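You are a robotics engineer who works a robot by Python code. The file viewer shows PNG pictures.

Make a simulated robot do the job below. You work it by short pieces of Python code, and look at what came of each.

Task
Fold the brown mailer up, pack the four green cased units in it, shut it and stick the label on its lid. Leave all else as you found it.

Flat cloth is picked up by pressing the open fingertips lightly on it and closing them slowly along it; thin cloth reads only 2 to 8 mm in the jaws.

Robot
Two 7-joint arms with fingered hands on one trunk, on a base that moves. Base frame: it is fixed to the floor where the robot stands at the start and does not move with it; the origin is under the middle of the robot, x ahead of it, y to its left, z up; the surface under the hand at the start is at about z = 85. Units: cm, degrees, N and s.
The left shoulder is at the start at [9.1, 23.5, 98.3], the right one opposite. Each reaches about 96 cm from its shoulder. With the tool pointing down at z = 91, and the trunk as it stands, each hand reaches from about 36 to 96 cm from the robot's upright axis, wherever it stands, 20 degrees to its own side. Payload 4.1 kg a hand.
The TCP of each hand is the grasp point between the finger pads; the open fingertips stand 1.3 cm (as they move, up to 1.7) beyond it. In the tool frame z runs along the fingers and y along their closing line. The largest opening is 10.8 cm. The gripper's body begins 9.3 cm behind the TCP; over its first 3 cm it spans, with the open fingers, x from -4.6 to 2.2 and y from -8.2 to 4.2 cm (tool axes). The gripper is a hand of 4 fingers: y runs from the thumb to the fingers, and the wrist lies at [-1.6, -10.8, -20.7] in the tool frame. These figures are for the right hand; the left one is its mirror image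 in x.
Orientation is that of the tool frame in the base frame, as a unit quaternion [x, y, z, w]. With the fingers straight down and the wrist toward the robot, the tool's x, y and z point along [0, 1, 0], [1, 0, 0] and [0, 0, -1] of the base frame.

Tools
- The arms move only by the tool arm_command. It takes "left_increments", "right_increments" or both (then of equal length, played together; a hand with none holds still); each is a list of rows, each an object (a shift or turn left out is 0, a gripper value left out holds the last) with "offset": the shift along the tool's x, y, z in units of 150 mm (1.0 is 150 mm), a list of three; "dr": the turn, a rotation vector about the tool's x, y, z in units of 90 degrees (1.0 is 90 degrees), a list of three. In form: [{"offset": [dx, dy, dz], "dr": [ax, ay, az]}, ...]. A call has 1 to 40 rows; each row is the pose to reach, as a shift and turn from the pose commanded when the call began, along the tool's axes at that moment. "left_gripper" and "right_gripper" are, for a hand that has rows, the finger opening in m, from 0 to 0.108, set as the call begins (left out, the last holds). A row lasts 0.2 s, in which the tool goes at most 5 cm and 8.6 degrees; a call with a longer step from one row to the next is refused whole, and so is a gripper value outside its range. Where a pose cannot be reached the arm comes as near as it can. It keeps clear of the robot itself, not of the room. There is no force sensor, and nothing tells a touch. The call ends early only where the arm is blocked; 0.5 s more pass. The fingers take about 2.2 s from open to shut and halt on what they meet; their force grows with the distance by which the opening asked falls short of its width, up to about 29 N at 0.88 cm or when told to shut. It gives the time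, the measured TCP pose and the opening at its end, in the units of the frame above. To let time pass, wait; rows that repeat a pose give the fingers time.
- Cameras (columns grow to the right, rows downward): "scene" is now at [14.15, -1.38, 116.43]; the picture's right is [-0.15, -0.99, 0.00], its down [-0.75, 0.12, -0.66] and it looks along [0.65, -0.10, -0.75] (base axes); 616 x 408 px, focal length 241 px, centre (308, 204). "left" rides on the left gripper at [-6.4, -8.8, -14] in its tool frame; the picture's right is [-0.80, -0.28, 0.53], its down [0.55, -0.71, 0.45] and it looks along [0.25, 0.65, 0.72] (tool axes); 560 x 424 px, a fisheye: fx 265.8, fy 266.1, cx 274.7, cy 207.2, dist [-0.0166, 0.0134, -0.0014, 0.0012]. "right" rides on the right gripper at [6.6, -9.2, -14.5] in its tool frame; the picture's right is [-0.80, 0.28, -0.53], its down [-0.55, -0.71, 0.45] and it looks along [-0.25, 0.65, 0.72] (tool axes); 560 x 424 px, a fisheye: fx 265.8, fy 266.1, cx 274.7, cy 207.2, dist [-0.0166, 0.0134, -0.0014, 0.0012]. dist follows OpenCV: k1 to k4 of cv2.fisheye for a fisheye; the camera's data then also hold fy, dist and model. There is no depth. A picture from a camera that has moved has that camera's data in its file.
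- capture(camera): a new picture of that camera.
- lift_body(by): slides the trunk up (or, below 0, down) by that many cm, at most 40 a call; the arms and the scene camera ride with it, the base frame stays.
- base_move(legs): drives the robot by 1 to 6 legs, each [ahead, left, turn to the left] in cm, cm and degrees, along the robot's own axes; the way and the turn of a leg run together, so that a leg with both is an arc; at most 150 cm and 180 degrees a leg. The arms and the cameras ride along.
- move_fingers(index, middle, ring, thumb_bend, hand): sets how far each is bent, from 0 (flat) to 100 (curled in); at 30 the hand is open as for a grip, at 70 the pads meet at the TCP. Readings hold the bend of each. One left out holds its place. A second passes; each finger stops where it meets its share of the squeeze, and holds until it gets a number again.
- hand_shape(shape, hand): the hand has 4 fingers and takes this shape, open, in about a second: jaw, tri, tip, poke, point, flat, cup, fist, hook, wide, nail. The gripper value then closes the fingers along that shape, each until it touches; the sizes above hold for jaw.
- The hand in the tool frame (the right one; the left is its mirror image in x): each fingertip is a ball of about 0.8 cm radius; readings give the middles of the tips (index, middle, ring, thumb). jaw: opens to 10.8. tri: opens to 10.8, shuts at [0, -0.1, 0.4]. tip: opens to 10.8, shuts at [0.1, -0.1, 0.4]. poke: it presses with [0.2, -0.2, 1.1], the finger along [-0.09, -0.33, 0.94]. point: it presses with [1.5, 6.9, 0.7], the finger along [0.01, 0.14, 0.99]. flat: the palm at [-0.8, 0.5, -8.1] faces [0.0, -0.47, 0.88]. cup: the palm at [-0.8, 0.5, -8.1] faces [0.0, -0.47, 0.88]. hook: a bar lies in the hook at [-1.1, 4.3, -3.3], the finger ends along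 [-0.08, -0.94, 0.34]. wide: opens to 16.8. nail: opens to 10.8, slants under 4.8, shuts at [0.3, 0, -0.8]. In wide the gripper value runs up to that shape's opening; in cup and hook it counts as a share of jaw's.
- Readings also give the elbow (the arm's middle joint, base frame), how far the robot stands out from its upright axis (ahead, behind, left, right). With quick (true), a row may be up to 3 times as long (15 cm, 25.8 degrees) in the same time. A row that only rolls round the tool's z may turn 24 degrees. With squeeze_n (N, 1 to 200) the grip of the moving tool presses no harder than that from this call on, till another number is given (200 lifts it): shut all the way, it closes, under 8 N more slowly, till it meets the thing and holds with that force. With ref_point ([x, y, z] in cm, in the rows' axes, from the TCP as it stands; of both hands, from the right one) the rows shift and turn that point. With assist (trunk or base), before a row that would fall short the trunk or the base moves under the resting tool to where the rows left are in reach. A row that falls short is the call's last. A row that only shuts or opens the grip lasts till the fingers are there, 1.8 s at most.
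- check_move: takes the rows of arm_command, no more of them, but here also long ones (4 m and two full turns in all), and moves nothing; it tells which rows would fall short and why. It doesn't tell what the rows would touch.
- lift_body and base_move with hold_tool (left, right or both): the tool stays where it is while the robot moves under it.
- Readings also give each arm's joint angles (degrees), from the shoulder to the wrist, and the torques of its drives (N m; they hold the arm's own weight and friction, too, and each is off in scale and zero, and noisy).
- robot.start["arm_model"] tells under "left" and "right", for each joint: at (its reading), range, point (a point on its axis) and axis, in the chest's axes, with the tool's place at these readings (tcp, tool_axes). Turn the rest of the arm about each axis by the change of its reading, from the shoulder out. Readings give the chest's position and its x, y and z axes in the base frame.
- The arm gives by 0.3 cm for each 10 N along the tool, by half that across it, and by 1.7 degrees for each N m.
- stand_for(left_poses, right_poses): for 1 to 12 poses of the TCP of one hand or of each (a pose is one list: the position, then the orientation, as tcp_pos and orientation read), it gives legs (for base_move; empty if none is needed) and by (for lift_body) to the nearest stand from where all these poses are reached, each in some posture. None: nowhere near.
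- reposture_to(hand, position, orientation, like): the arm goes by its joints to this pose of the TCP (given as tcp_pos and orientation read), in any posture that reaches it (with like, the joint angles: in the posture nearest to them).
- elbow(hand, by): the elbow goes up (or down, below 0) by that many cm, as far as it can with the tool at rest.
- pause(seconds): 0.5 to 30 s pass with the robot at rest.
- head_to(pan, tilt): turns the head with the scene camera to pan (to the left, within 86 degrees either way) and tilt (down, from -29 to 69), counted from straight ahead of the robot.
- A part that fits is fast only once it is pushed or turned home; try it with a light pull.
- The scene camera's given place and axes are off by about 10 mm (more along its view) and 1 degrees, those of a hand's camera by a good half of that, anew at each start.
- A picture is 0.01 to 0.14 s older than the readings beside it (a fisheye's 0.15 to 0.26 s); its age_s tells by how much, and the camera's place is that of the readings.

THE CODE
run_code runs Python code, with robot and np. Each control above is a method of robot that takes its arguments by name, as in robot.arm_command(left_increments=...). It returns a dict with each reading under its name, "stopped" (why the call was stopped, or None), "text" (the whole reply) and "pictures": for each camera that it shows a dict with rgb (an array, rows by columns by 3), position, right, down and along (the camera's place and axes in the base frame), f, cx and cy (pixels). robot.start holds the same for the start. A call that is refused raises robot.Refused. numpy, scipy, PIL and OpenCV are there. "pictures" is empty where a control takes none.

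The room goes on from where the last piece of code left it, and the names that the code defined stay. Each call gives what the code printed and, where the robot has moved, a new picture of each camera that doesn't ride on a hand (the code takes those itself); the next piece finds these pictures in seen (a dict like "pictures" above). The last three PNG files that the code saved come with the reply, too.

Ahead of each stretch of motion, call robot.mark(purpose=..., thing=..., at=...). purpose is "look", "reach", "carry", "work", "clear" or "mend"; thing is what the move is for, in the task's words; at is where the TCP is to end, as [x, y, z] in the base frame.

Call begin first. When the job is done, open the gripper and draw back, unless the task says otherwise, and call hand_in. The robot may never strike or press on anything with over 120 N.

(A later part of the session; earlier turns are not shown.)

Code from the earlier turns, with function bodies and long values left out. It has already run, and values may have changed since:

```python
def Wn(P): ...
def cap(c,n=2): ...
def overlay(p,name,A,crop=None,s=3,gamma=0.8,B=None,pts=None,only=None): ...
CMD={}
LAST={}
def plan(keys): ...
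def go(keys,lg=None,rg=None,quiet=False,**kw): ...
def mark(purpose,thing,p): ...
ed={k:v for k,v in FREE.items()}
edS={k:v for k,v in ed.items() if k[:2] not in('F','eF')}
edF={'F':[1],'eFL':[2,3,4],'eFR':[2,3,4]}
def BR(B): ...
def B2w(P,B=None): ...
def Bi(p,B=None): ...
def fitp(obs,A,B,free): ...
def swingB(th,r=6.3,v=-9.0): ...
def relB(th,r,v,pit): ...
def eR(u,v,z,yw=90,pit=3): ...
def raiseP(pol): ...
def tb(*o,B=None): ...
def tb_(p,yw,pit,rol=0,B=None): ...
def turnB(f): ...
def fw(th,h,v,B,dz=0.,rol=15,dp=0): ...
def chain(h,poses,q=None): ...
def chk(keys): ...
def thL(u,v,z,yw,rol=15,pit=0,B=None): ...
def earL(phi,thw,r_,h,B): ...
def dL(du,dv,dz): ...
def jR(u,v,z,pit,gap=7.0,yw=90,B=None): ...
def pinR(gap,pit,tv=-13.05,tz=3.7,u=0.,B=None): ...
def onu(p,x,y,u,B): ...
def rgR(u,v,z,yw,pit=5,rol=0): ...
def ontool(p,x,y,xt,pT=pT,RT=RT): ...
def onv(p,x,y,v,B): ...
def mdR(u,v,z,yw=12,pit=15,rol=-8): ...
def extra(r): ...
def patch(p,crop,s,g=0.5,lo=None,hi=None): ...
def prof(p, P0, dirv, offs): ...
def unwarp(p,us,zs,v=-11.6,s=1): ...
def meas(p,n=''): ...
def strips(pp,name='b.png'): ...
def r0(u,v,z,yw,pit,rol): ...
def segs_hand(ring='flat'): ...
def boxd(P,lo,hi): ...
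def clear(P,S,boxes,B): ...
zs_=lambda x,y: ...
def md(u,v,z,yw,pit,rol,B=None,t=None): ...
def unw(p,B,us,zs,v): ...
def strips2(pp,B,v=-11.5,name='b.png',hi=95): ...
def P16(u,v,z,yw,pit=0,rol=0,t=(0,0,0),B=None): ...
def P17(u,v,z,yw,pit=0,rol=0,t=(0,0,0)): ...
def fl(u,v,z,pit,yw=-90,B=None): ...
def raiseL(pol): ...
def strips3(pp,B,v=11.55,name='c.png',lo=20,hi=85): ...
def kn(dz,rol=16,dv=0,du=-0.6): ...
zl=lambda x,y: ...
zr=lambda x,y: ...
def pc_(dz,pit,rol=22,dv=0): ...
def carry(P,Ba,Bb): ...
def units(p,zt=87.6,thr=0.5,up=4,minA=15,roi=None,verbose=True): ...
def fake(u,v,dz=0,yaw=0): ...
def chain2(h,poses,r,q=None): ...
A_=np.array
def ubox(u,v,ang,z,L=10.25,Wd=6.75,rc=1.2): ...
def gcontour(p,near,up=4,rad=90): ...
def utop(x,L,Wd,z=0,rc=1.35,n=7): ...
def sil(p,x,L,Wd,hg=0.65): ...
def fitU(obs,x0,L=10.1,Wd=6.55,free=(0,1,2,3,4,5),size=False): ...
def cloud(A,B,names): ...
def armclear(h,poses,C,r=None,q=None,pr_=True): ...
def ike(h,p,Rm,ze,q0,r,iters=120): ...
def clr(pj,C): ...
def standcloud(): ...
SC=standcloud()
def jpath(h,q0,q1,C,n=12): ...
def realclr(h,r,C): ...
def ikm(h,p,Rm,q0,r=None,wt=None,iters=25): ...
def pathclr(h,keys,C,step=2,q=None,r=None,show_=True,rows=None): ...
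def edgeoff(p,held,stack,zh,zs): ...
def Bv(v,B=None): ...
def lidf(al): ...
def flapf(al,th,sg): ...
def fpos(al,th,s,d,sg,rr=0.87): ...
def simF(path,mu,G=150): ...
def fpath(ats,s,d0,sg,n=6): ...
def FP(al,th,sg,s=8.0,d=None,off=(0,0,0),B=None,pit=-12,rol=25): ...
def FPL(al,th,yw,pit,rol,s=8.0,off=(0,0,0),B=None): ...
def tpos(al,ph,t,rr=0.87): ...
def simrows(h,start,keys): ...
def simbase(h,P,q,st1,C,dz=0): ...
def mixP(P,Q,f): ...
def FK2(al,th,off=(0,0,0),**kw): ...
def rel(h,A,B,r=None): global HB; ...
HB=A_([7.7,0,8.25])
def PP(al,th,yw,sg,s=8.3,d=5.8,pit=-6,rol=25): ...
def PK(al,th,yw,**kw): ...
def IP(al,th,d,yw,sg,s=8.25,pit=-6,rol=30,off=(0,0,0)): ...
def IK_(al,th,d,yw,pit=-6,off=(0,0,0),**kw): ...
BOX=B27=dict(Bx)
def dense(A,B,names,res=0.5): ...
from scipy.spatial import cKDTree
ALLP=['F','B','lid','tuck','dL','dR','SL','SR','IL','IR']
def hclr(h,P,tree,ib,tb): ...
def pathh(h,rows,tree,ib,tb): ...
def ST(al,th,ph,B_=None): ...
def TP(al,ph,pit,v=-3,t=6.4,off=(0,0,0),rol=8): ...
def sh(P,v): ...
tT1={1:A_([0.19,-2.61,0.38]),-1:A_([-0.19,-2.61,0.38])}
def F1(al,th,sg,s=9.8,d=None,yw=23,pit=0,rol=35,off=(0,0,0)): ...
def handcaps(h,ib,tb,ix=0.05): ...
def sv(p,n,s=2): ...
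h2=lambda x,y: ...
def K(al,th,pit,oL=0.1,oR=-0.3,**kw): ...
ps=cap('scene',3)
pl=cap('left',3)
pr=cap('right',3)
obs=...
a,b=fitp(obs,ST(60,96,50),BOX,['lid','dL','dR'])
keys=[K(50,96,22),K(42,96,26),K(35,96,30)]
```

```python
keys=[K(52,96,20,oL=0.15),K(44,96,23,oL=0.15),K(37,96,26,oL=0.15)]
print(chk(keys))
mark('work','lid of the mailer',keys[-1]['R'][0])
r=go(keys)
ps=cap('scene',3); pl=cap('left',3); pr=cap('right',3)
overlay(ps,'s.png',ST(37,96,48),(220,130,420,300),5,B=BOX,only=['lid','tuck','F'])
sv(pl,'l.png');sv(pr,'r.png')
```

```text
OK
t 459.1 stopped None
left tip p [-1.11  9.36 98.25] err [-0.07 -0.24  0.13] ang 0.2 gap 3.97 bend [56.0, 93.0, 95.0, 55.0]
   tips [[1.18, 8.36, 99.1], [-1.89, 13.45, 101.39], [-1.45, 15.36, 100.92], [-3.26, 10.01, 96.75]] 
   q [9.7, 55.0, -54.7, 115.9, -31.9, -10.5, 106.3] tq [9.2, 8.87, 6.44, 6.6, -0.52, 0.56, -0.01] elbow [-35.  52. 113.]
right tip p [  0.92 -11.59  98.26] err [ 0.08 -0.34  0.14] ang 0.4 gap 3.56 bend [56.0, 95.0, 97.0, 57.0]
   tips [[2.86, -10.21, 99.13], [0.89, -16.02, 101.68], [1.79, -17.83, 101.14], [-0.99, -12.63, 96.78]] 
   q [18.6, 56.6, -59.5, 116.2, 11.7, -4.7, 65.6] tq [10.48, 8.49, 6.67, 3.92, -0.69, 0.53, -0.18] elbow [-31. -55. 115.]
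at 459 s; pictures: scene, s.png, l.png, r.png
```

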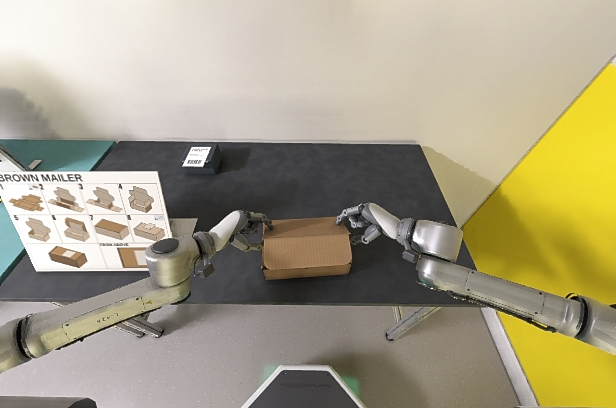

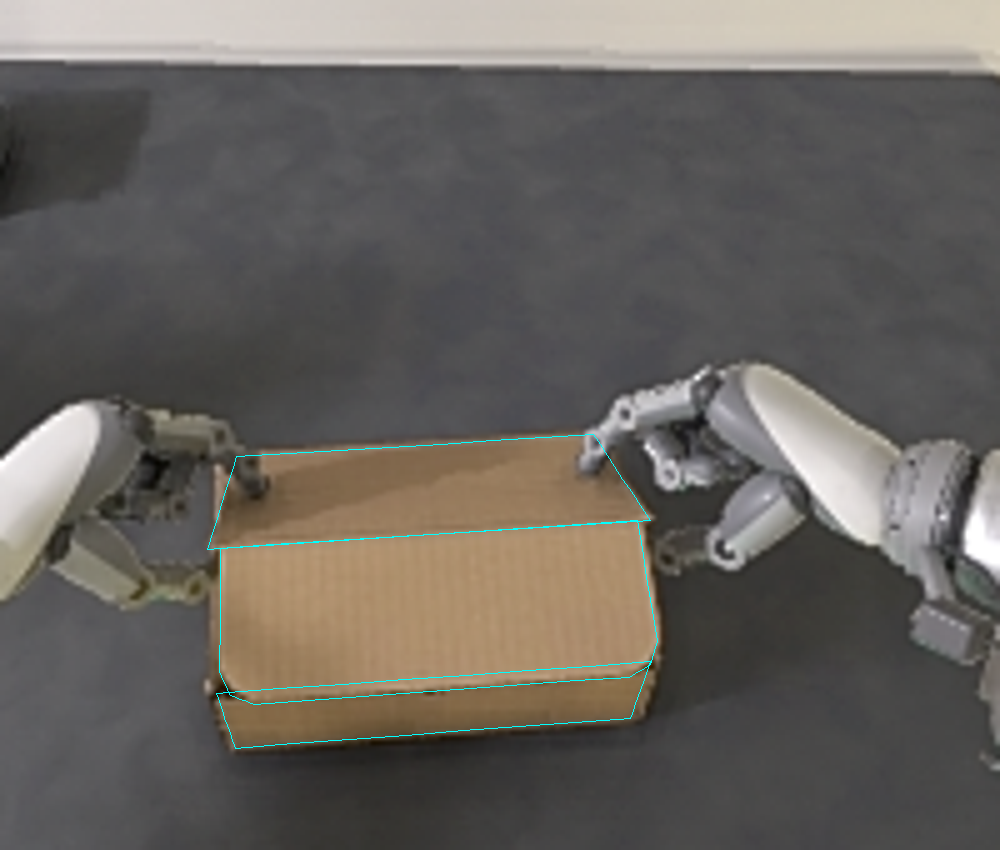

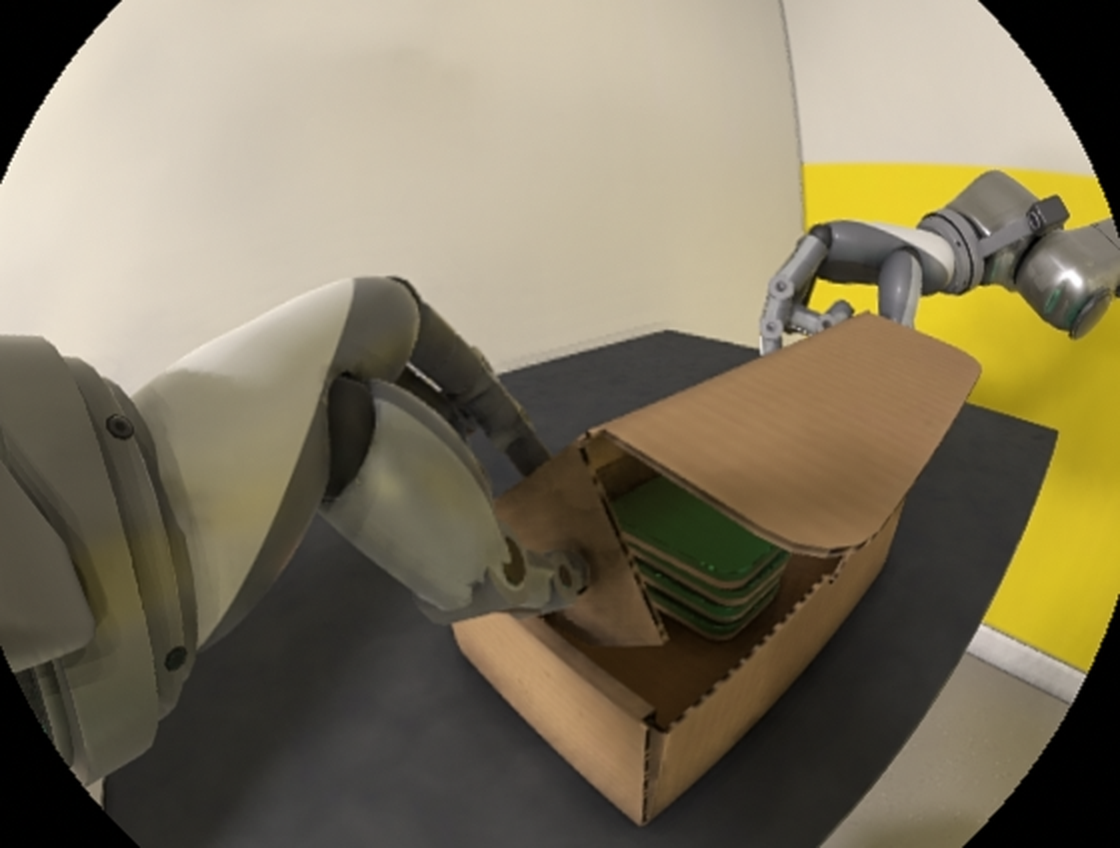

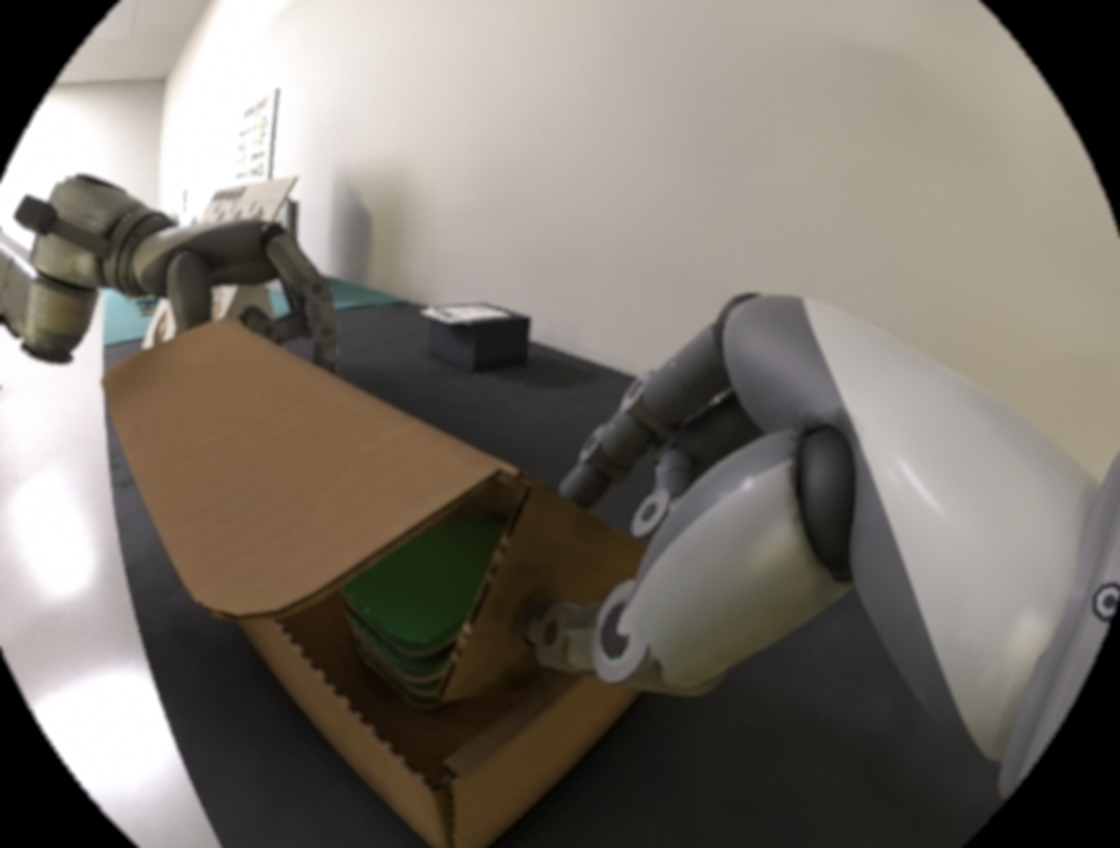

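```python
obs=[(pl,'dL',4,h2(666,645)),(pr,'dR',4,h2(442,703)),(pl,'lid',2,h2(580,437)),(pr,'lid',1,h2(527,478)),
 (pl,'tuck',7,h2(601,430)),(pr,'tuck',0,h2(503,470)),(pl,'tuck',0,h2(868,312)),(pr,'tuck',7,h2(229,319)),(pl,'tuck',3,h2(981,370)),(pr,'tuck',4,h2(103,382))]
a,b=fitp(obs,ST(37,96,48),BOX,['lid','dL','dR','tuck'])
a2,b2=fitp(obs,ST(37,96,48),BOX,['lid','dL','dR','tuck','B'])
rel('left',a,BOX);rel('right',a,BOX)
overlay(pl,'l.png',a,(200,120,520,424),3,B=BOX)
overlay(pr,'r.png',a,(30,120,350,424),3,B=BOX)
tT6=A_([0.38,-3.77,0.3]);tI6=A_([-0.05,3.8,0.4])
def TK(al,ph,t,v=4,pit=21,yw=-20,rol=-30,off=(0,0,0)): return P16(*(tpos(al,ph,t,rr=0.7)+[0,v,0]+A_(off)),yw,pit,rol,t=tT6,B=BOX)
def lidco(P,t,al):
    es,n=lidf(al);T=Bi(P[0]+P[1]@t,BOX)-HB;return A_([T@es,T[1],T@n]).round(1)
for al,ph,t in[(37,48,5.8),(37,70,5.8),(37,90,5.6),(36,104,5.3),(30,108,5),(24,106,4.5)]:
    P=TK(al,ph,t);print(al,ph,'idx',lidco(P,tI6,al),'thumb',Bi(P[0]+P[1]@tT6,BOX).round(1),chk([{'L':P}]))
```

```text
{'lid': 49.97, 'dL': 98.67, 'dR': 95.8, 'tuck': 48.03} res [-2.1 -1.7  1.4 -1.4  5.9 -2.  -5.6  0.3  3.7 -2.  -3.1 -0.5 -1.4 -0.1 -2.9  0.3  0.7 -0.1 -2.7  0.9]
{'lid': 52.45, 'dL': 98.88, 'dR': 96.41, 'tuck': 46.82, 'B': 91.38} res [-4.7 -2.7  3.8 -3.4  3.6 -1.3 -3.   0.7  1.3 -1.4 -0.4 -0.1 -3.   0.5 -1.2  0.9 -1.  -0.5 -0.9  0.5]
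left alpha 36.7 tips (s,d,out): [[8.02, -0.38, -1.85], [11.47, -1.47, 3.4], [10.7, -1.73, 5.24], [10.04, 3.7, 0.85]]
right alpha 36.7 tips (s,d,out): [[8.04, -0.51, -1.7], [11.55, -1.63, 3.82], [10.65, -1.83, 5.69], [9.88, 3.57, 0.79]]
37 48 idx [15.8  1.2 -2.3] thumb [-10.4   4.   16.8] OK
37 70 idx [14.   1.2 -0.9] thumb [-9.8  4.  14.6] OK
37 90 idx [12.1  1.2 -0.5] thumb [-8.5  4.  13.1] OK
36 104 idx [10.7  1.2 -0.8] thumb [-7.4  4.  12.3] OK
30 108 idx [ 9.8  1.2 -0.7] thumb [-7.3  4.  10.9] OK
24 106 idx [ 9.5  1.2 -0.7] thumb [-7.6  4.   9.9] OK
at 459 s; pictures: scene, l.png, r.png
```

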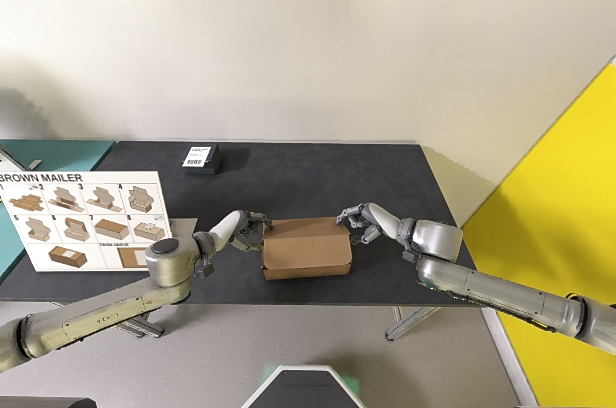

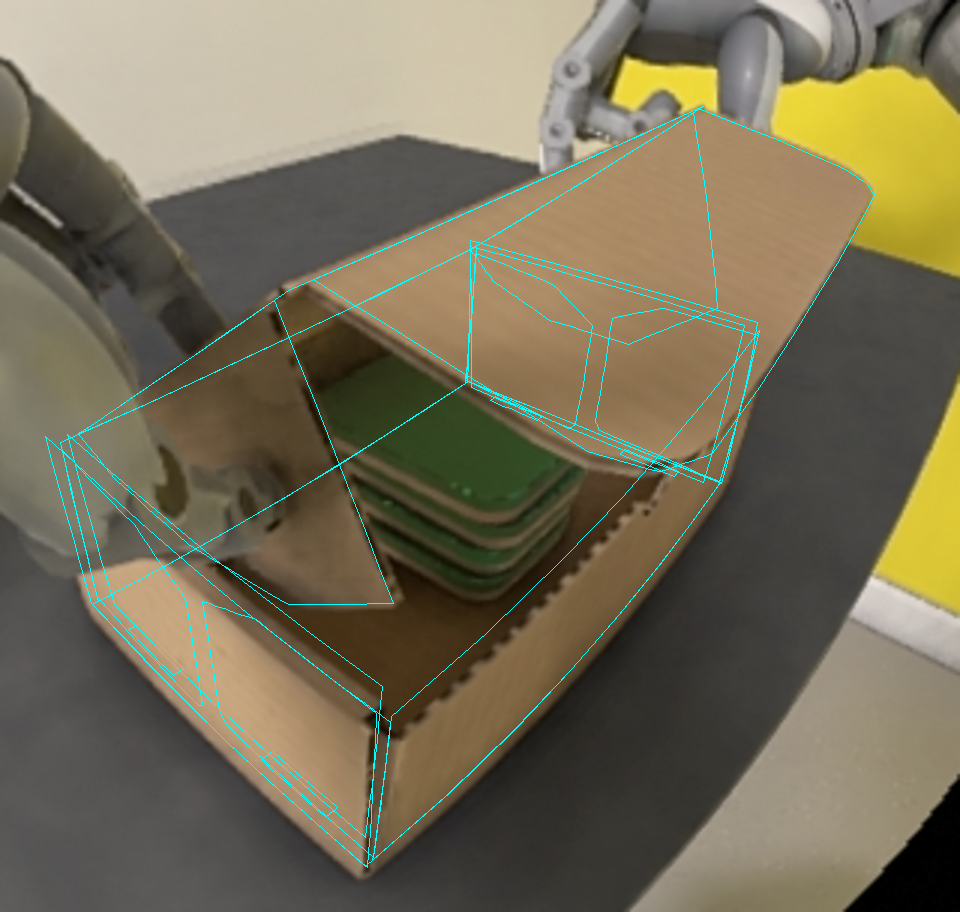

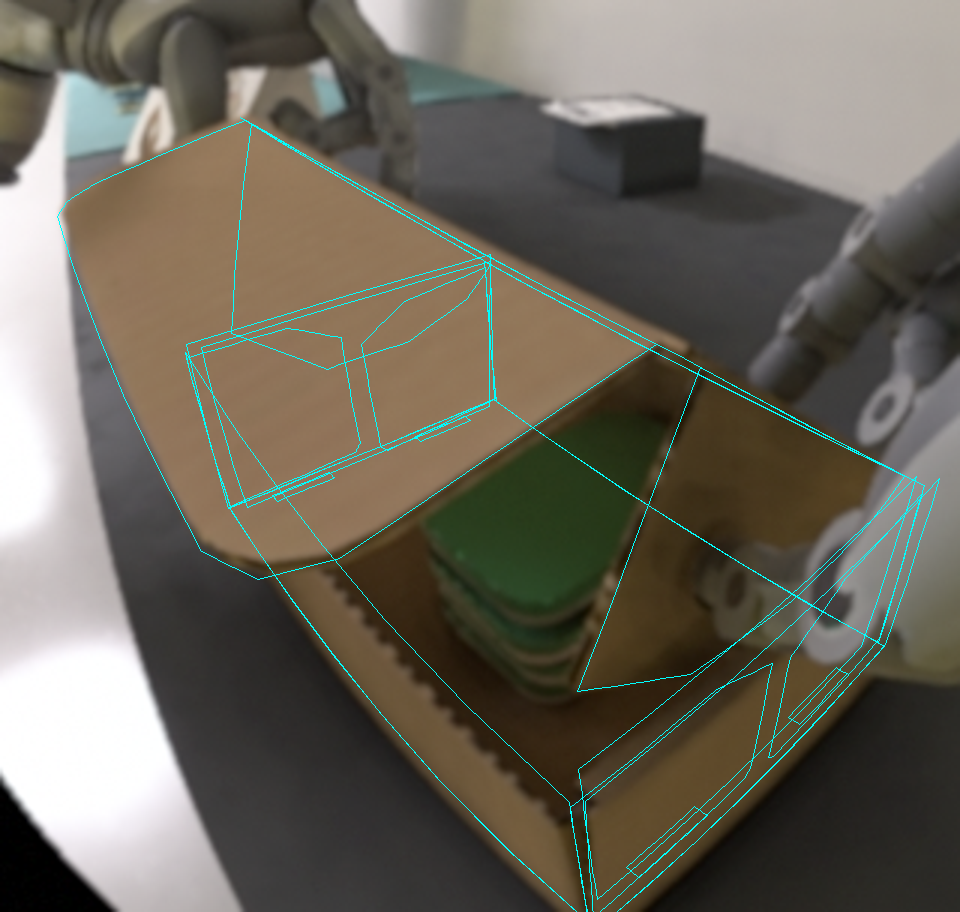

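```python
HB=A_([7.4,0,8.24])
A37=ST(36.7,90,48,B_=92.4);tree=cKDTree(dense(A37,BOX,ALLP))
L0=CMD['left']
pre=TK(37,48,5.8,pit=22,off=(-0.3,0,1.3))
w1=sh(L0,[-0.8,2.5,2.0]); w2=sh(mixP(L0,pre,0.3),[0,4.3,4.6]); w3=sh(mixP(L0,pre,0.65),[0,2,3.4])
keysA=[{'L':w1,'s':2.5},{'L':w2,'s':3.5},{'L':w3,'s':3.5},{'L':pre,'s':3}]
rows=plan(keysA)['left'];print(len(rows),chk(keysA))
for i,P in enumerate(rows): print(i,Bi(P[0]+P[1]@tT6,BOX).round(1),hclr('left',P,tree,47.5,47.5) if i>0 else hclr('left',P,tree,54,54))
keysB=[{'L':TK(37,48,5.8,pit=23),'s':1},{'L':TK(37,62,5.8,pit=25),'s':.8},{'L':TK(37,76,5.8,pit=25),'s':.8},{'L':TK(37,90,5.6,pit=24),'s':.8},{'L':TK(37,102,5.4,pit=22),'s':.8}]
print(chk(keysA+keysB))
print(pathclr('left',keysA+keysB,SC,step=3))
for al,ph,t,pit in[(37,62,5.8,25),(37,76,5.8,25),(37,90,5.6,24),(37,102,5.4,22),(30,108,5,21),(24,106,4.5,21)]:
    P=TK(al,ph,t,pit=pit);tr=cKDTree(dense(ST(al,90,ph,B_=92.4),BOX,ALLP));print(al,ph,lidco(P,tI6,al),hclr('left',P,tr,47.5,47.5))
```

```text
8 OK
0 [-4.1 13.3 11.5] {'itip': np.float64(0.4), 'ishaft': np.float64(1.8), 'ttip': np.float64(1.0), 'tshaft': np.float64(2.4), 'curl': np.float64(3.5), 'palm': np.float64(6.7), 'wrist': np.float64(9.6), 'cam': np.float64(10.7)}
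1 [-4.5 14.6 12.5] {'itip': np.float64(1.8), 'ishaft': np.float64(3.1), 'ttip': np.float64(2.7), 'tshaft': np.float64(3.9), 'curl': np.float64(4.9), 'palm': np.float64(8.1), 'wrist': np.float64(11.1), 'cam': np.float64(12.3)}
2 [-5.2 14.3 14.9] {'itip': np.float64(3.3), 'ishaft': np.float64(4.5), 'ttip': np.float64(2.4), 'tshaft': np.float64(3.8), 'curl': np.float64(5.5), 'palm': np.float64(9.2), 'wrist': np.float64(11.7), 'cam': np.float64(13.7)}
3 [-5.8 13.9 17.4] {'itip': np.float64(4.8), 'ishaft': np.float64(6.0), 'ttip': np.float64(2.4), 'tshaft': np.float64(3.9), 'curl': np.float64(6.4), 'palm': np.float64(10.8), 'wrist': np.float64(12.8), 'cam': np.float64(15.4)}
4 [-7.  11.4 18.1] {'itip': np.float64(4.7), 'ishaft': np.float64(5.8), 'ttip': np.float64(0.9), 'tshaft': np.float64(2.4), 'curl': np.float64(5.4), 'palm': np.float64(10.0), 'wrist': np.float64(11.6), 'cam': np.float64(15.1)}
5 [-8.2  8.8 18.8] {'itip': np.float64(4.6), 'ishaft': np.float64(5.8), 'ttip': np.float64(1.6), 'tshaft': np.float64(2.5), 'curl': np.float64(4.8), 'palm': np.float64(9.3), 'wrist': np.float64(10.7), 'cam': np.float64(15.3)}
6 [-9.4  6.4 18.4] {'itip': np.float64(3.7), 'ishaft': np.float64(5.0), 'ttip': np.float64(1.5), 'tshaft': np.float64(2.4), 'curl': np.float64(4.5), 'palm': np.float64(8.4), 'wrist': np.float64(9.5), 'cam': np.float64(15.1)}
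7 [-10.6   4.   18.1] {'itip': np.float64(3.0), 'ishaft': np.float64(4.4), 'ttip': np.float64(1.3), 'tshaft': np.float64(2.3), 'curl': np.float64(4.4), 'palm': np.float64(8.1), 'wrist': np.float64(8.7), 'cam': np.float64(15.2)}
OK
[-2. 11. 99.] [  9.  57. -53. 117. -31.  -9. 107.] e0.0 elb [-35.  53. 114.] fore,elb,wr,cam,hand [15.8 24.1 13.7 24.3 16.2]
[ -3.  11. 105.] [ 15.  66. -59. 129. -27. -19. 110.] e0.0 elb [-33.  56. 120.] fore,elb,wr,cam,hand [20.4 26.2 17.5 27.9 17.8]
[ -6.   4. 106.] [ 26.  57. -74. 137. -23. -45. 103.] e0.0 elb [-27.  52. 117.] fore,elb,wr,cam,hand [24.9 22.6 25.6 36.2 26.4]
[ -7.   1. 104.] [ 25.  51. -77. 136. -26. -50. 102.] e0.0 elb [-26.  49. 114.] fore,elb,wr,cam,hand [24.3 21.3 27.5 38.1 28.7]
[ -6.   1. 102.] [ 22.  50. -75. 131. -31. -45. 103.] e0.0 elb [-28.  49. 113.] fore,elb,wr,cam,hand [24.  21.4 26.5 37.1 28.1]
[ -5.   1. 101.] [ 23.  50. -75. 128. -30. -42. 104.] e0.0 elb [-28.  49. 113.] fore,elb,wr,cam,hand [22.8 20.5 25.1 35.8 27.2]
[ -4.   1. 100.] [ 25.  50. -75. 126. -27. -42. 104.] e0.0 elb [-26.  49. 113.] fore,elb,wr,cam,hand [21.8 19.6 24.2 35.  26.8]
(array([15.8, 19.6, 13.7, 24.2, 15.4]), array([ 24.63,  49.97, -75.04, 126.37, -26.51, -42.  , 104.29]))
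37 62 [15.2  1.3 -1.6] {'itip': np.float64(0.7), 'ishaft': np.float64(2.1), 'ttip': np.float64(-0.1), 'tshaft': np.float64(1.0), 'curl': np.float64(1.9), 'palm': np.float64(5.4), 'wrist': np.float64(7.4), 'cam': np.float64(14.2)}
37 76 [13.9  1.3 -1. ] {'itip': np.float64(0.0), 'ishaft': np.float64(1.2), 'ttip': np.float64(-0.1), 'tshaft': np.float64(1.1), 'curl': np.float64(0.5), 'palm': np.float64(4.1), 'wrist': np.float64(7.2), 'cam': np.float64(14.6)}
37 90 [12.4  1.3 -0.7] {'itip': np.float64(-0.1), 'ishaft': np.float64(1.0), 'ttip': np.float64(-0.1), 'tshaft': np.float64(1.1), 'curl': np.float64(-0.7), 'palm': np.float64(2.9), 'wrist': np.float64(6.1), 'cam': np.float64(14.1)}
37 102 [11.1  1.2 -0.8] {'itip': np.float64(-0.1), 'ishaft': np.float64(1.0), 'ttip': np.float64(-0.1), 'tshaft': np.float64(1.0), 'curl': np.float64(-0.9), 'palm': np.float64(2.2), 'wrist': np.float64(4.9), 'cam': np.float64(12.9)}
30 108 [ 9.8  1.2 -0.7] {'itip': np.float64(-0.2), 'ishaft': np.float64(1.1), 'ttip': np.float64(-0.1), 'tshaft': np.float64(0.8), 'curl': np.float64(-1.0), 'palm': np.float64(2.0), 'wrist': np.float64(3.9), 'cam': np.float64(11.8)}
24 106 [ 9.5  1.2 -0.7] {'itip': np.float64(-0.2), 'ishaft': np.float64(1.1), 'ttip': np.float64(-0.1), 'tshaft': np.float64(0.7), 'curl': np.float64(-1.0), 'palm': np.float64(2.4), 'wrist': np.float64(3.8), 'cam': np.float64(11.7)}
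at 459 s; pictures: scene
```

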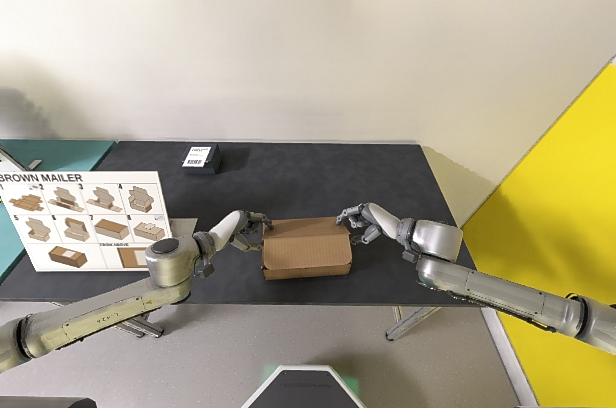

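```python
trees={k:cKDTree(dense(ST(k[0],90,k[1],B_=92.4),BOX,ALLP)) for k in [(37,48),(37,76),(37,102),(30,108),(24,106)]}
tt={(37,48):5.8,(37,76):5.8,(37,102):5.4,(30,108):5,(24,106):4.5}
for yw,rol in[(-20,-30),(-20,-15),(-10,-20)]:
  for pit in(30,36,42,48):
    o=[]
    for k in trees:
        P=TK(k[0],k[1],tt[k],pit=pit,yw=yw,rol=rol);c=hclr('left',P,trees[k],47.5,47.5);c.pop('ttip');m=min(c,key=c.get);o.append((m,float(c[m])))
    print(yw,rol,pit,o,chk([{'L':P}]))
# right hand: index on the lid
r=LAST['r'];tIR=A_(r['right_fingertips'][0]);print(tIR,lidco(CMD['right'],tIR,37))
tIR=A_([0.05,2.6,0.42])
def RI(al,s=8.2,v=-9.2,yw=23,pit=26,rol=35,n=-0.8):
    es,nn=lidf(al);return P16(*(HB+s*es+n*nn+[0,v,0]),yw,pit,rol,t=tIR,B=BOX)
for al,ph,yw,pit,rol in[(37,102,23,26,35),(37,102,35,18,30),(30,108,38,10,28),(24,106,40,5,25),(12,98,42,-2,22),(0,90,44,-8,20)]:
    P=RI(al,yw=yw,pit=pit,rol=rol);tr=cKDTree(dense(ST(al,90,ph,B_=92.4),BOX,ALLP))
    print(al,Bi(P[0]+P[1]@tT1[-1],BOX).round(1),{k:float(v) for k,v in hclr('right',P,tr,56,56).items()},chk([{'R':P}]))
```

```text
-20 -30 30 [('tshaft', 0.8), ('itip', 0.3), ('curl', -0.8), ('curl', -0.8), ('curl', -0.8)] OK
-20 -30 36 [('tshaft', 0.6), ('itip', 0.6), ('curl', -0.8), ('curl', -0.8), ('curl', -0.8)] OK
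-20 -30 42 [('tshaft', 0.4), ('tshaft', 0.9), ('curl', -0.5), ('curl', -0.9), ('curl', -0.9)] OK
-20 -30 48 [('tshaft', 0.3), ('tshaft', 0.8), ('curl', -0.2), ('curl', -0.8), ('curl', -1.0)] OK
-20 -15 30 [('tshaft', 0.9), ('itip', 0.3), ('curl', -0.1), ('curl', -0.6), ('curl', -0.5)] OK
-20 -15 36 [('tshaft', 0.8), ('itip', 0.6), ('curl', 0.2), ('curl', -0.4), ('curl', -0.3)] OK
-20 -15 42 [('tshaft', 0.6), ('itip', 1.1), ('curl', 0.6), ('curl', -0.1), ('curl', -0.1)] OK
-20 -15 48 [('tshaft', 0.4), ('tshaft', 1.0), ('itip', 0.9), ('curl', 0.2), ('curl', 0.2)] OK
-10 -20 30 [('tshaft', 0.9), ('itip', 0.5), ('curl', -0.2), ('curl', -0.8), ('curl', -0.6)] OK
-10 -20 36 [('tshaft', 0.8), ('itip', 0.8), ('curl', 0.1), ('curl', -0.5), ('curl', -0.3)] OK
-10 -20 42 [('tshaft', 0.6), ('itip', 1.1), ('curl', 0.5), ('curl', -0.2), ('curl', -0.1)] OK
-10 -20 48 [('tshaft', 0.4), ('tshaft', 1.1), ('curl', 1.0), ('curl', 0.2), ('curl', 0.2)] OK
[0.09 2.5  0.38] [ 8.1 -9.  -0.4]
37 [ -2.8 -11.2  11.4] {'itip': -0.0, 'ishaft': 1.3, 'ttip': -0.6, 'tshaft': 0.8, 'curl': 2.1, 'palm': 5.4, 'wrist': 7.9, 'cam': 11.0} OK
37 [ -2.6 -12.2  12.1] {'itip': -0.0, 'ishaft': 1.5, 'ttip': 0.4, 'tshaft': 1.8, 'curl': 2.7, 'palm': 6.4, 'wrist': 8.6, 'cam': 11.3} OK
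30 [ -3.2 -12.5  12.1] {'itip': -0.0, 'ishaft': 1.6, 'ttip': 0.7, 'tshaft': 2.0, 'curl': 3.2, 'palm': 7.5, 'wrist': 9.2, 'cam': 12.0} OK
24 [ -3.6 -12.7  11.8] {'itip': -0.0, 'ishaft': 1.6, 'ttip': 0.8, 'tshaft': 2.0, 'curl': 3.6, 'palm': 8.1, 'wrist': 9.9, 'cam': 12.8} OK
12 [ -4.2 -12.9  10.9] {'itip': -0.0, 'ishaft': 1.4, 'ttip': 1.0, 'tshaft': 2.5, 'curl': 4.0, 'palm': 8.1, 'wrist': 11.4, 'cam': 14.5} OK
0 [ -4.3 -13.    9.7] {'itip': -0.0, 'ishaft': 1.2, 'ttip': 0.9, 'tshaft': 2.7, 'curl': 3.3, 'palm': 7.0, 'wrist': 11.9, 'cam': 16.2} OK
at 459 s; pictures: scene
```

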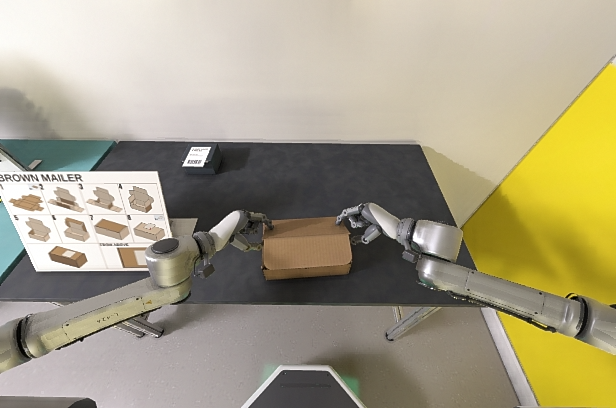

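```python
print(r['left_fingertips'])
for yw,rol in[(-20,0),(-25,5),(-30,10),(-10,-5)]:
  for pit in(35,42,48):
    o=[]
    for k in trees:
        P=TK(k[0],k[1],tt[k],pit=pit,yw=yw,rol=rol);c=hclr('left',P,trees[k],47.5,47.5);c.pop('ttip');m=min(c,key=c.get);o.append((m,float(c[m])))
    P0=TK(37,48,5.8,pit=pit-10,yw=yw,rol=rol,off=(-.3,0,1.3))
    print(yw,rol,pit,o,chk([{'L':P0},{'L':P}]),pathclr('left',[{'L':P0}],SC,show_=False)[1].round(),pathclr('left',[{'L':P0},{'L':P}],SC,show_=False)[1].round())
```

```text
[[-0.01, 2.61, 0.42], [0.88, -0.4, -5.13], [2.68, -0.75, -5.96], [0.18, -2.68, 0.31]]
-20 0 35 [('tshaft', 0.9), ('itip', 0.5), ('itip', 0.5), ('curl', 0.5), ('curl', 0.6)] OK [ 31.  32. -84. 139. -29. -96.  77.] [ 26.  36. -88. 122. -46. -79.  91.]
-20 0 42 [('tshaft', 0.7), ('itip', 1.0), ('itip', 0.8), ('curl', 0.8), ('curl', 0.9)] OK [ 24.  31. -82. 137. -40. -90.  73.] [ 20.  36. -84. 119. -57. -73.  93.]
-20 0 48 [('tshaft', 0.5), ('tshaft', 1.2), ('itip', 0.9), ('curl', 1.2), ('curl', 1.2)] OK [ 17.  31. -79. 135. -49. -82.  72.] [ 15.  35. -80. 115. -67. -68.  96.]
-25 5 35 [('tshaft', 0.9), ('itip', 0.3), ('itip', 0.3), ('itip', 0.5), ('itip', 0.7)] OK [ 33.  32. -86. 139. -28. -97.  73.] [ 28.  36. -90. 122. -46. -80.  88.]
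-25 5 42 [('tshaft', 0.7), ('itip', 0.9), ('itip', 0.7), ('itip', 0.9), ('curl', 1.1)] OK [ 26.  31. -84. 137. -40. -90.  70.] [ 22.  36. -86. 119. -57. -74.  90.]
-25 5 48 [('tshaft', 0.5), ('tshaft', 1.2), ('itip', 0.8), ('itip', 1.2), ('itip', 1.4)] OK [ 19.  31. -81. 135. -49. -83.  69.] [ 16.  35. -81. 115. -67. -69.  93.]
-30 10 35 [('tshaft', 0.8), ('itip', 0.2), ('itip', 0.2), ('itip', 0.4), ('itip', 0.5)] OK [ 35.  31. -88. 139. -28. -98.  70.] [ 30.  36. -92. 122. -46. -80.  85.]
-30 10 42 [('tshaft', 0.6), ('itip', 0.9), ('itip', 0.5), ('itip', 0.8), ('itip', 1.0)] OK [ 27.  31. -85. 137. -40. -91.  67.] [ 23.  36. -87. 118. -57. -74.  87.]
-30 10 48 [('tshaft', 0.4), ('tshaft', 1.1), ('itip', 0.7), ('itip', 1.0), ('itip', 1.3)] OK [ 21.  31. -83. 134. -49. -83.  66.] [ 18.  35. -83. 115. -67. -69.  91.]
-10 -5 35 [('tshaft', 0.9), ('itip', 0.7), ('itip', 0.7), ('curl', 0.4), ('curl', 0.6)] OK [  27.   29.  -81.  138.  -32. -100.   80.] [ 23.  33. -85. 121. -47. -83.  94.]
-10 -5 42 [('tshaft', 0.7), ('itip', 1.1), ('itip', 1.0), ('curl', 0.8), ('curl', 0.9)] OK [ 20.  28. -79. 136. -43. -93.  76.] [ 18.  33. -82. 117. -58. -78.  95.]
-10 -5 48 [('tshaft', 0.5), ('tshaft', 1.2), ('itip', 1.1), ('curl', 1.1), ('curl', 1.2)] OK [ 14.  27. -77. 133. -52. -85.  75.] [ 13.  32. -78. 114. -68. -73.  97.]
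at 459 s; pictures: scene
```

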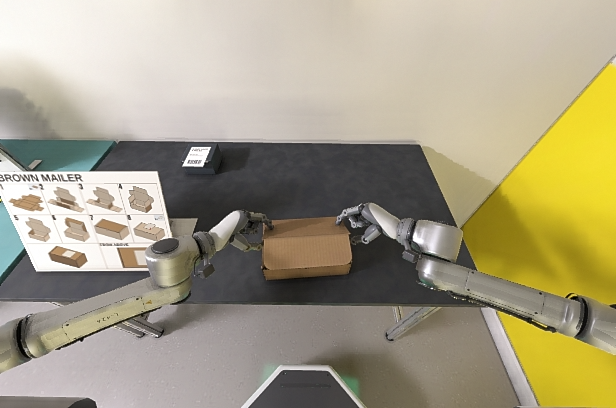

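```python
def TK(al,ph,t,v=4,pit=42,yw=-22,rol=-2,off=(0,0,0)): return P16(*(tpos(al,ph,t,rr=0.7)+[0,v,0]+A_(off)),yw,pit,rol,t=tT6,B=BOX)
def RI(al,s=8.1,v=-9.0,yw=23,pit=26,rol=35,n=-0.45):
    es,nn=lidf(al);return P16(*(HB+s*es+n*nn+[0,v,0]),yw,pit,rol,t=A_([0.09,2.5,0.38]),B=BOX)
print(RI(37)[0]-CMD['right'][0])
L0=CMD['left'];R0=CMD['right']
pre=TK(37,48,5.8,pit=33,off=(-0.2,0,1.0))
w1=sh(mixP(L0,pre,0.05),[-0.5,2.9,1.8]); w2=sh(mixP(L0,pre,0.3),[0,4.5,4.8]); w3=sh(mixP(L0,pre,0.65),[0,2,3.6])
keysA=[{'L':w1,'R':R0,'s':2.0},{'L':w2,'R':RI(37,yw=27,pit=23,rol=33),'s':3.},{'L':w3,'R':RI(37,yw=32,pit=19,rol=31),'s':3.},{'L':pre,'R':RI(37,yw=36,pit=15,rol=29),'s':2.5}]
rows=plan(keysA)['left'];print(len(rows),chk(keysA))
print(pathh('left',rows[1:],tree,47.5,47.5))
c=pathh('left',rows[1:],tree,47.5,47.5)
if min(v[0] for v in c.values())>0.6 and chk(keysA)=='OK':
    mark('reach','tuck flap of the mailer',pre[0])
    r=go(keysA,lg=6.0)
    ps=cap('scene',3); pl=cap('left',3); pr=cap('right',3)
    overlay(ps,'s.png',A37,(220,130,420,300),5,B=BOX,only=['lid','tuck','F'])
    overlay(pl,'l.png',A37,None,2,B=BOX,only=['lid','tuck','F']);overlay(pr,'r.png',A37,None,2,B=BOX,only=['lid','tuck','F'])
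    print(r['left_fingertips'])
```

```text
[0.01 0.05 0.05]
10 OK
{'itip': (np.float64(1.9), 0), 'ishaft': (np.float64(3.2), 0), 'ttip': (np.float64(1.0), 4), 'tshaft': (np.float64(2.0), 8), 'curl': (np.float64(4.9), 0), 'palm': (np.float64(8.0), 0), 'wrist': (np.float64(9.8), 7), 'cam': (np.float64(12.2), 0)}
t 462.0 stopped None
left tip p [ -7.44   0.38 105.61] err [-0.18 -0.47 -0.01] ang 0.4 gap 5.89 bend [47.0, 93.0, 95.0, 49.0]
   tips [[-4.07, -0.61, 107.4], [-10.13, 2.31, 109.65], [-10.28, 4.26, 110.09], [-10.24, 1.58, 103.2]] 
   q [24.4, 34.3, -83.6, 137.7, -41.2, -85.2, 76.5] tq [8.39, 2.52, 4.57, 7.17, -1.46, 0.33, 0.06] elbow [-26.  40. 107.]
right tip p [  1.1  -11.97  98.66] err [-0.   -0.31  0.  ] ang 0.6 gap 3.93 bend [54.0, 93.0, 95.0, 56.0]
   tips [[3.11, -9.96, 99.09], [2.15, -15.39, 102.44], [3.28, -17.09, 102.23], [-0.75, -13.69, 97.61]] 
   q [46.6, 65.0, -86.7, 116.9, 22.3, -3.2, 67.8] tq [15.3, 10.44, 7.56, 2.86, -0.57, 0.59, -0.1] elbow [-21. -56. 127.]
[[0.05, 3.92, 0.43], [0.88, -0.4, -5.13], [2.68, -0.75, -5.96], [0.35, -3.86, 0.33]]
at 462 s; pictures: scene, s.png, l.png, r.png
```

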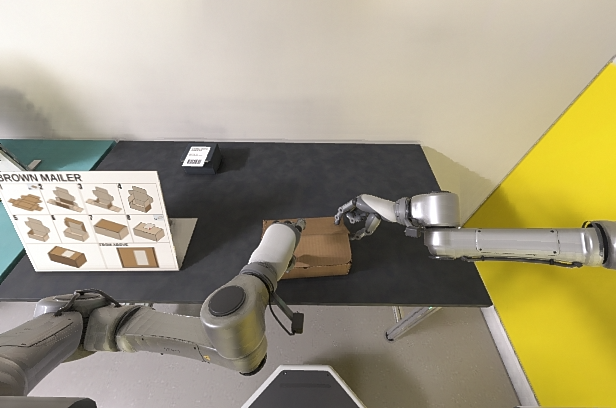

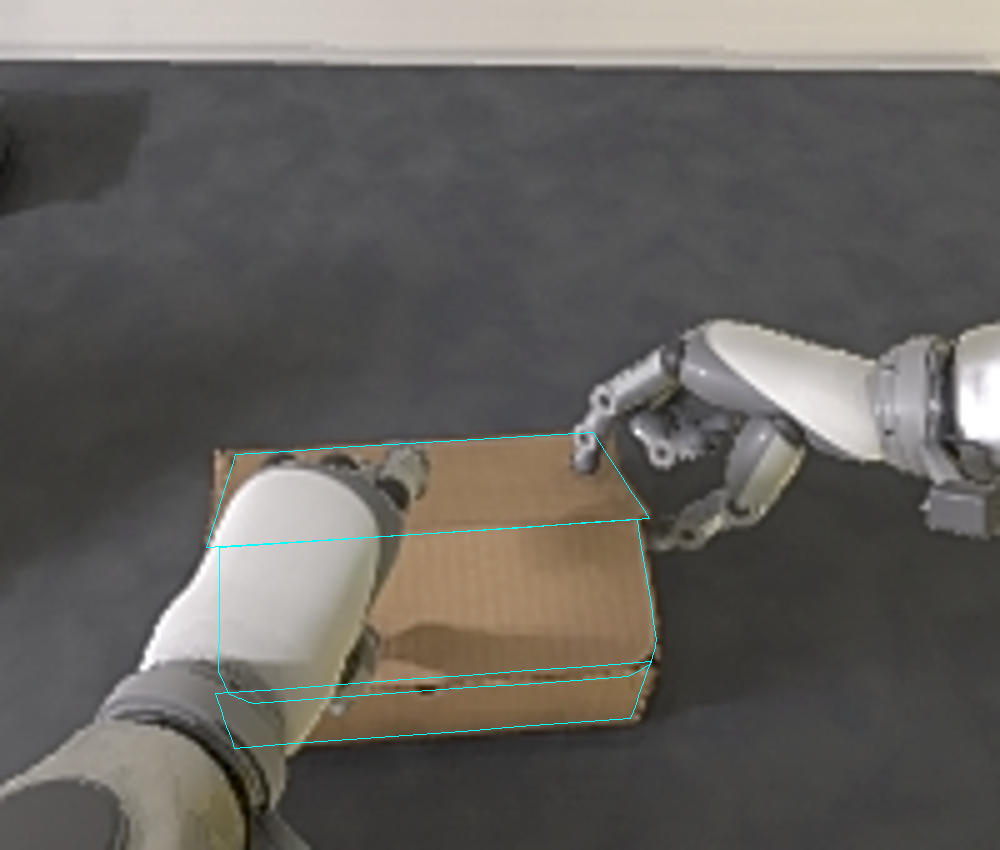

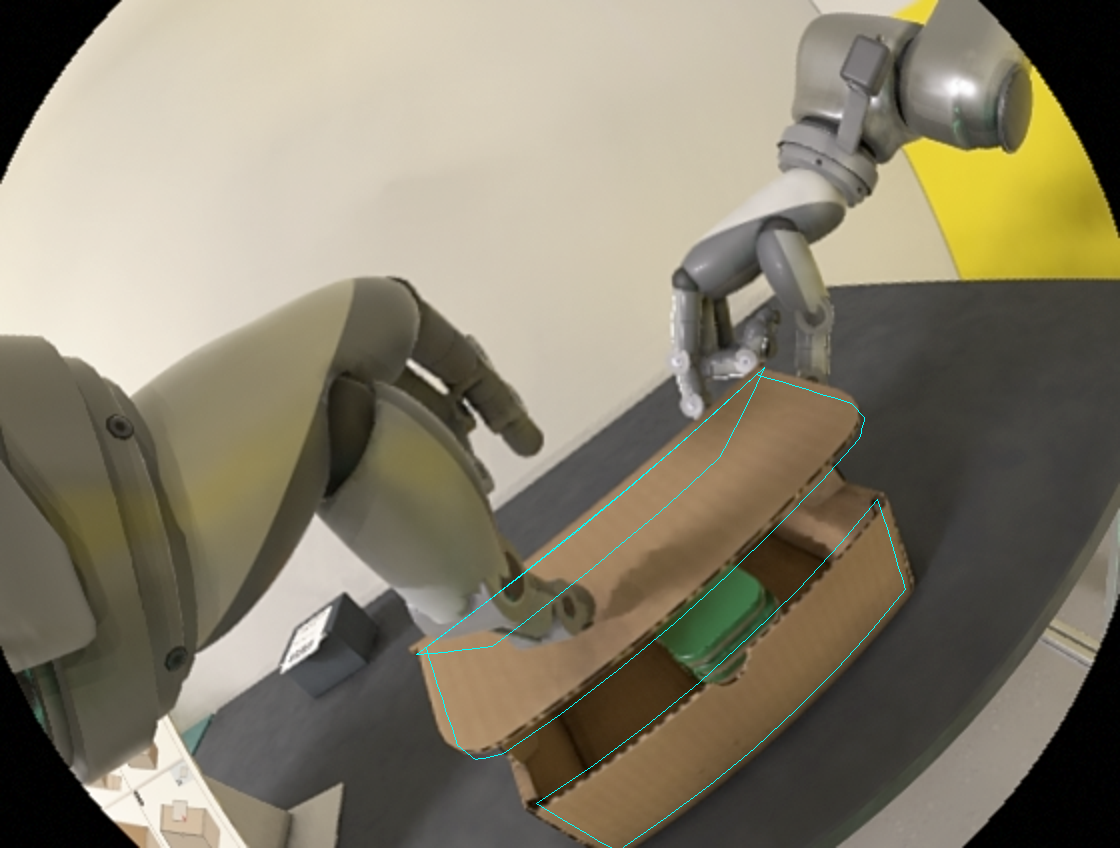

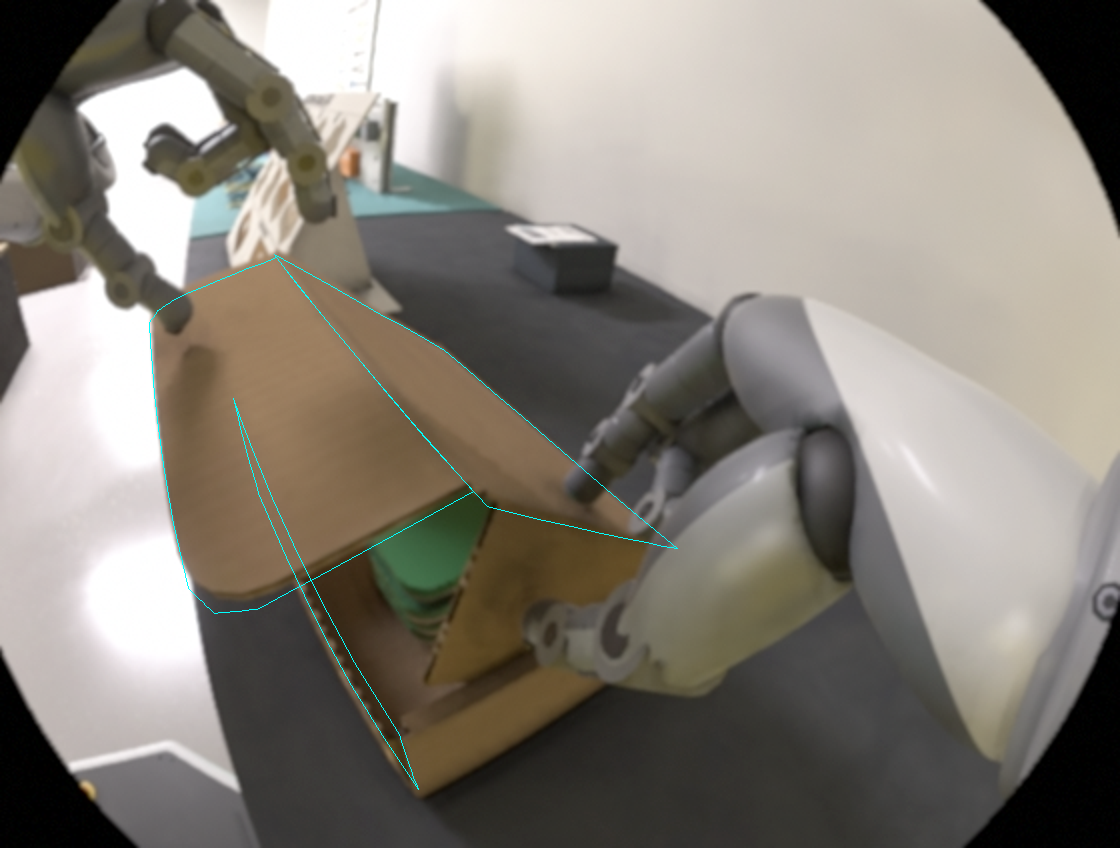

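```python
keys=[{'L':TK(37.5,47,5.9,pit=34),'s':1.0},{'L':TK(37.5,62,5.9,pit=36),'s':.8},{'L':TK(37.5,76,5.8,pit=38),'s':.8},{'L':TK(37.5,90,5.6,pit=40),'s':.8}]
print(chk(keys))
mark('work','tuck flap of the mailer',keys[-1]['L'][0])
r=go(keys)
ps=cap('scene',3); pl=cap('left',3); pr=cap('right',3)
Ax=ST(37,90,90,B_=92.4)
overlay(ps,'s.png',Ax,(220,130,420,300),5,B=BOX,only=['lid','tuck','F'])
overlay(pl,'l.png',Ax,None,2,B=BOX,only=['lid','tuck','F']);overlay(pr,'r.png',Ax,None,2,B=BOX,only=['lid','tuck','F'])
```

```text
OK
t 463.9 stopped None
left tip p [ -5.52   0.72 101.56] err [-0.11 -0.41  0.08] ang 0.4 gap 6.53 bend [47.0, 93.0, 95.0, 43.0]
   tips [[-2.37, -0.2, 103.74], [-8.65, 2.74, 105.22], [-8.85, 4.7, 105.6], [-8.14, 1.86, 98.8]] 
   q [21.7, 37.1, -84.1, 126.9, -52.1, -74.5, 87.1] tq [9.67, 4.24, 5.56, 6.27, -1.17, -0.07, 0.05] elbow [-27.  42. 107.]
at 464 s; pictures: scene, s.png, l.png, r.png
```

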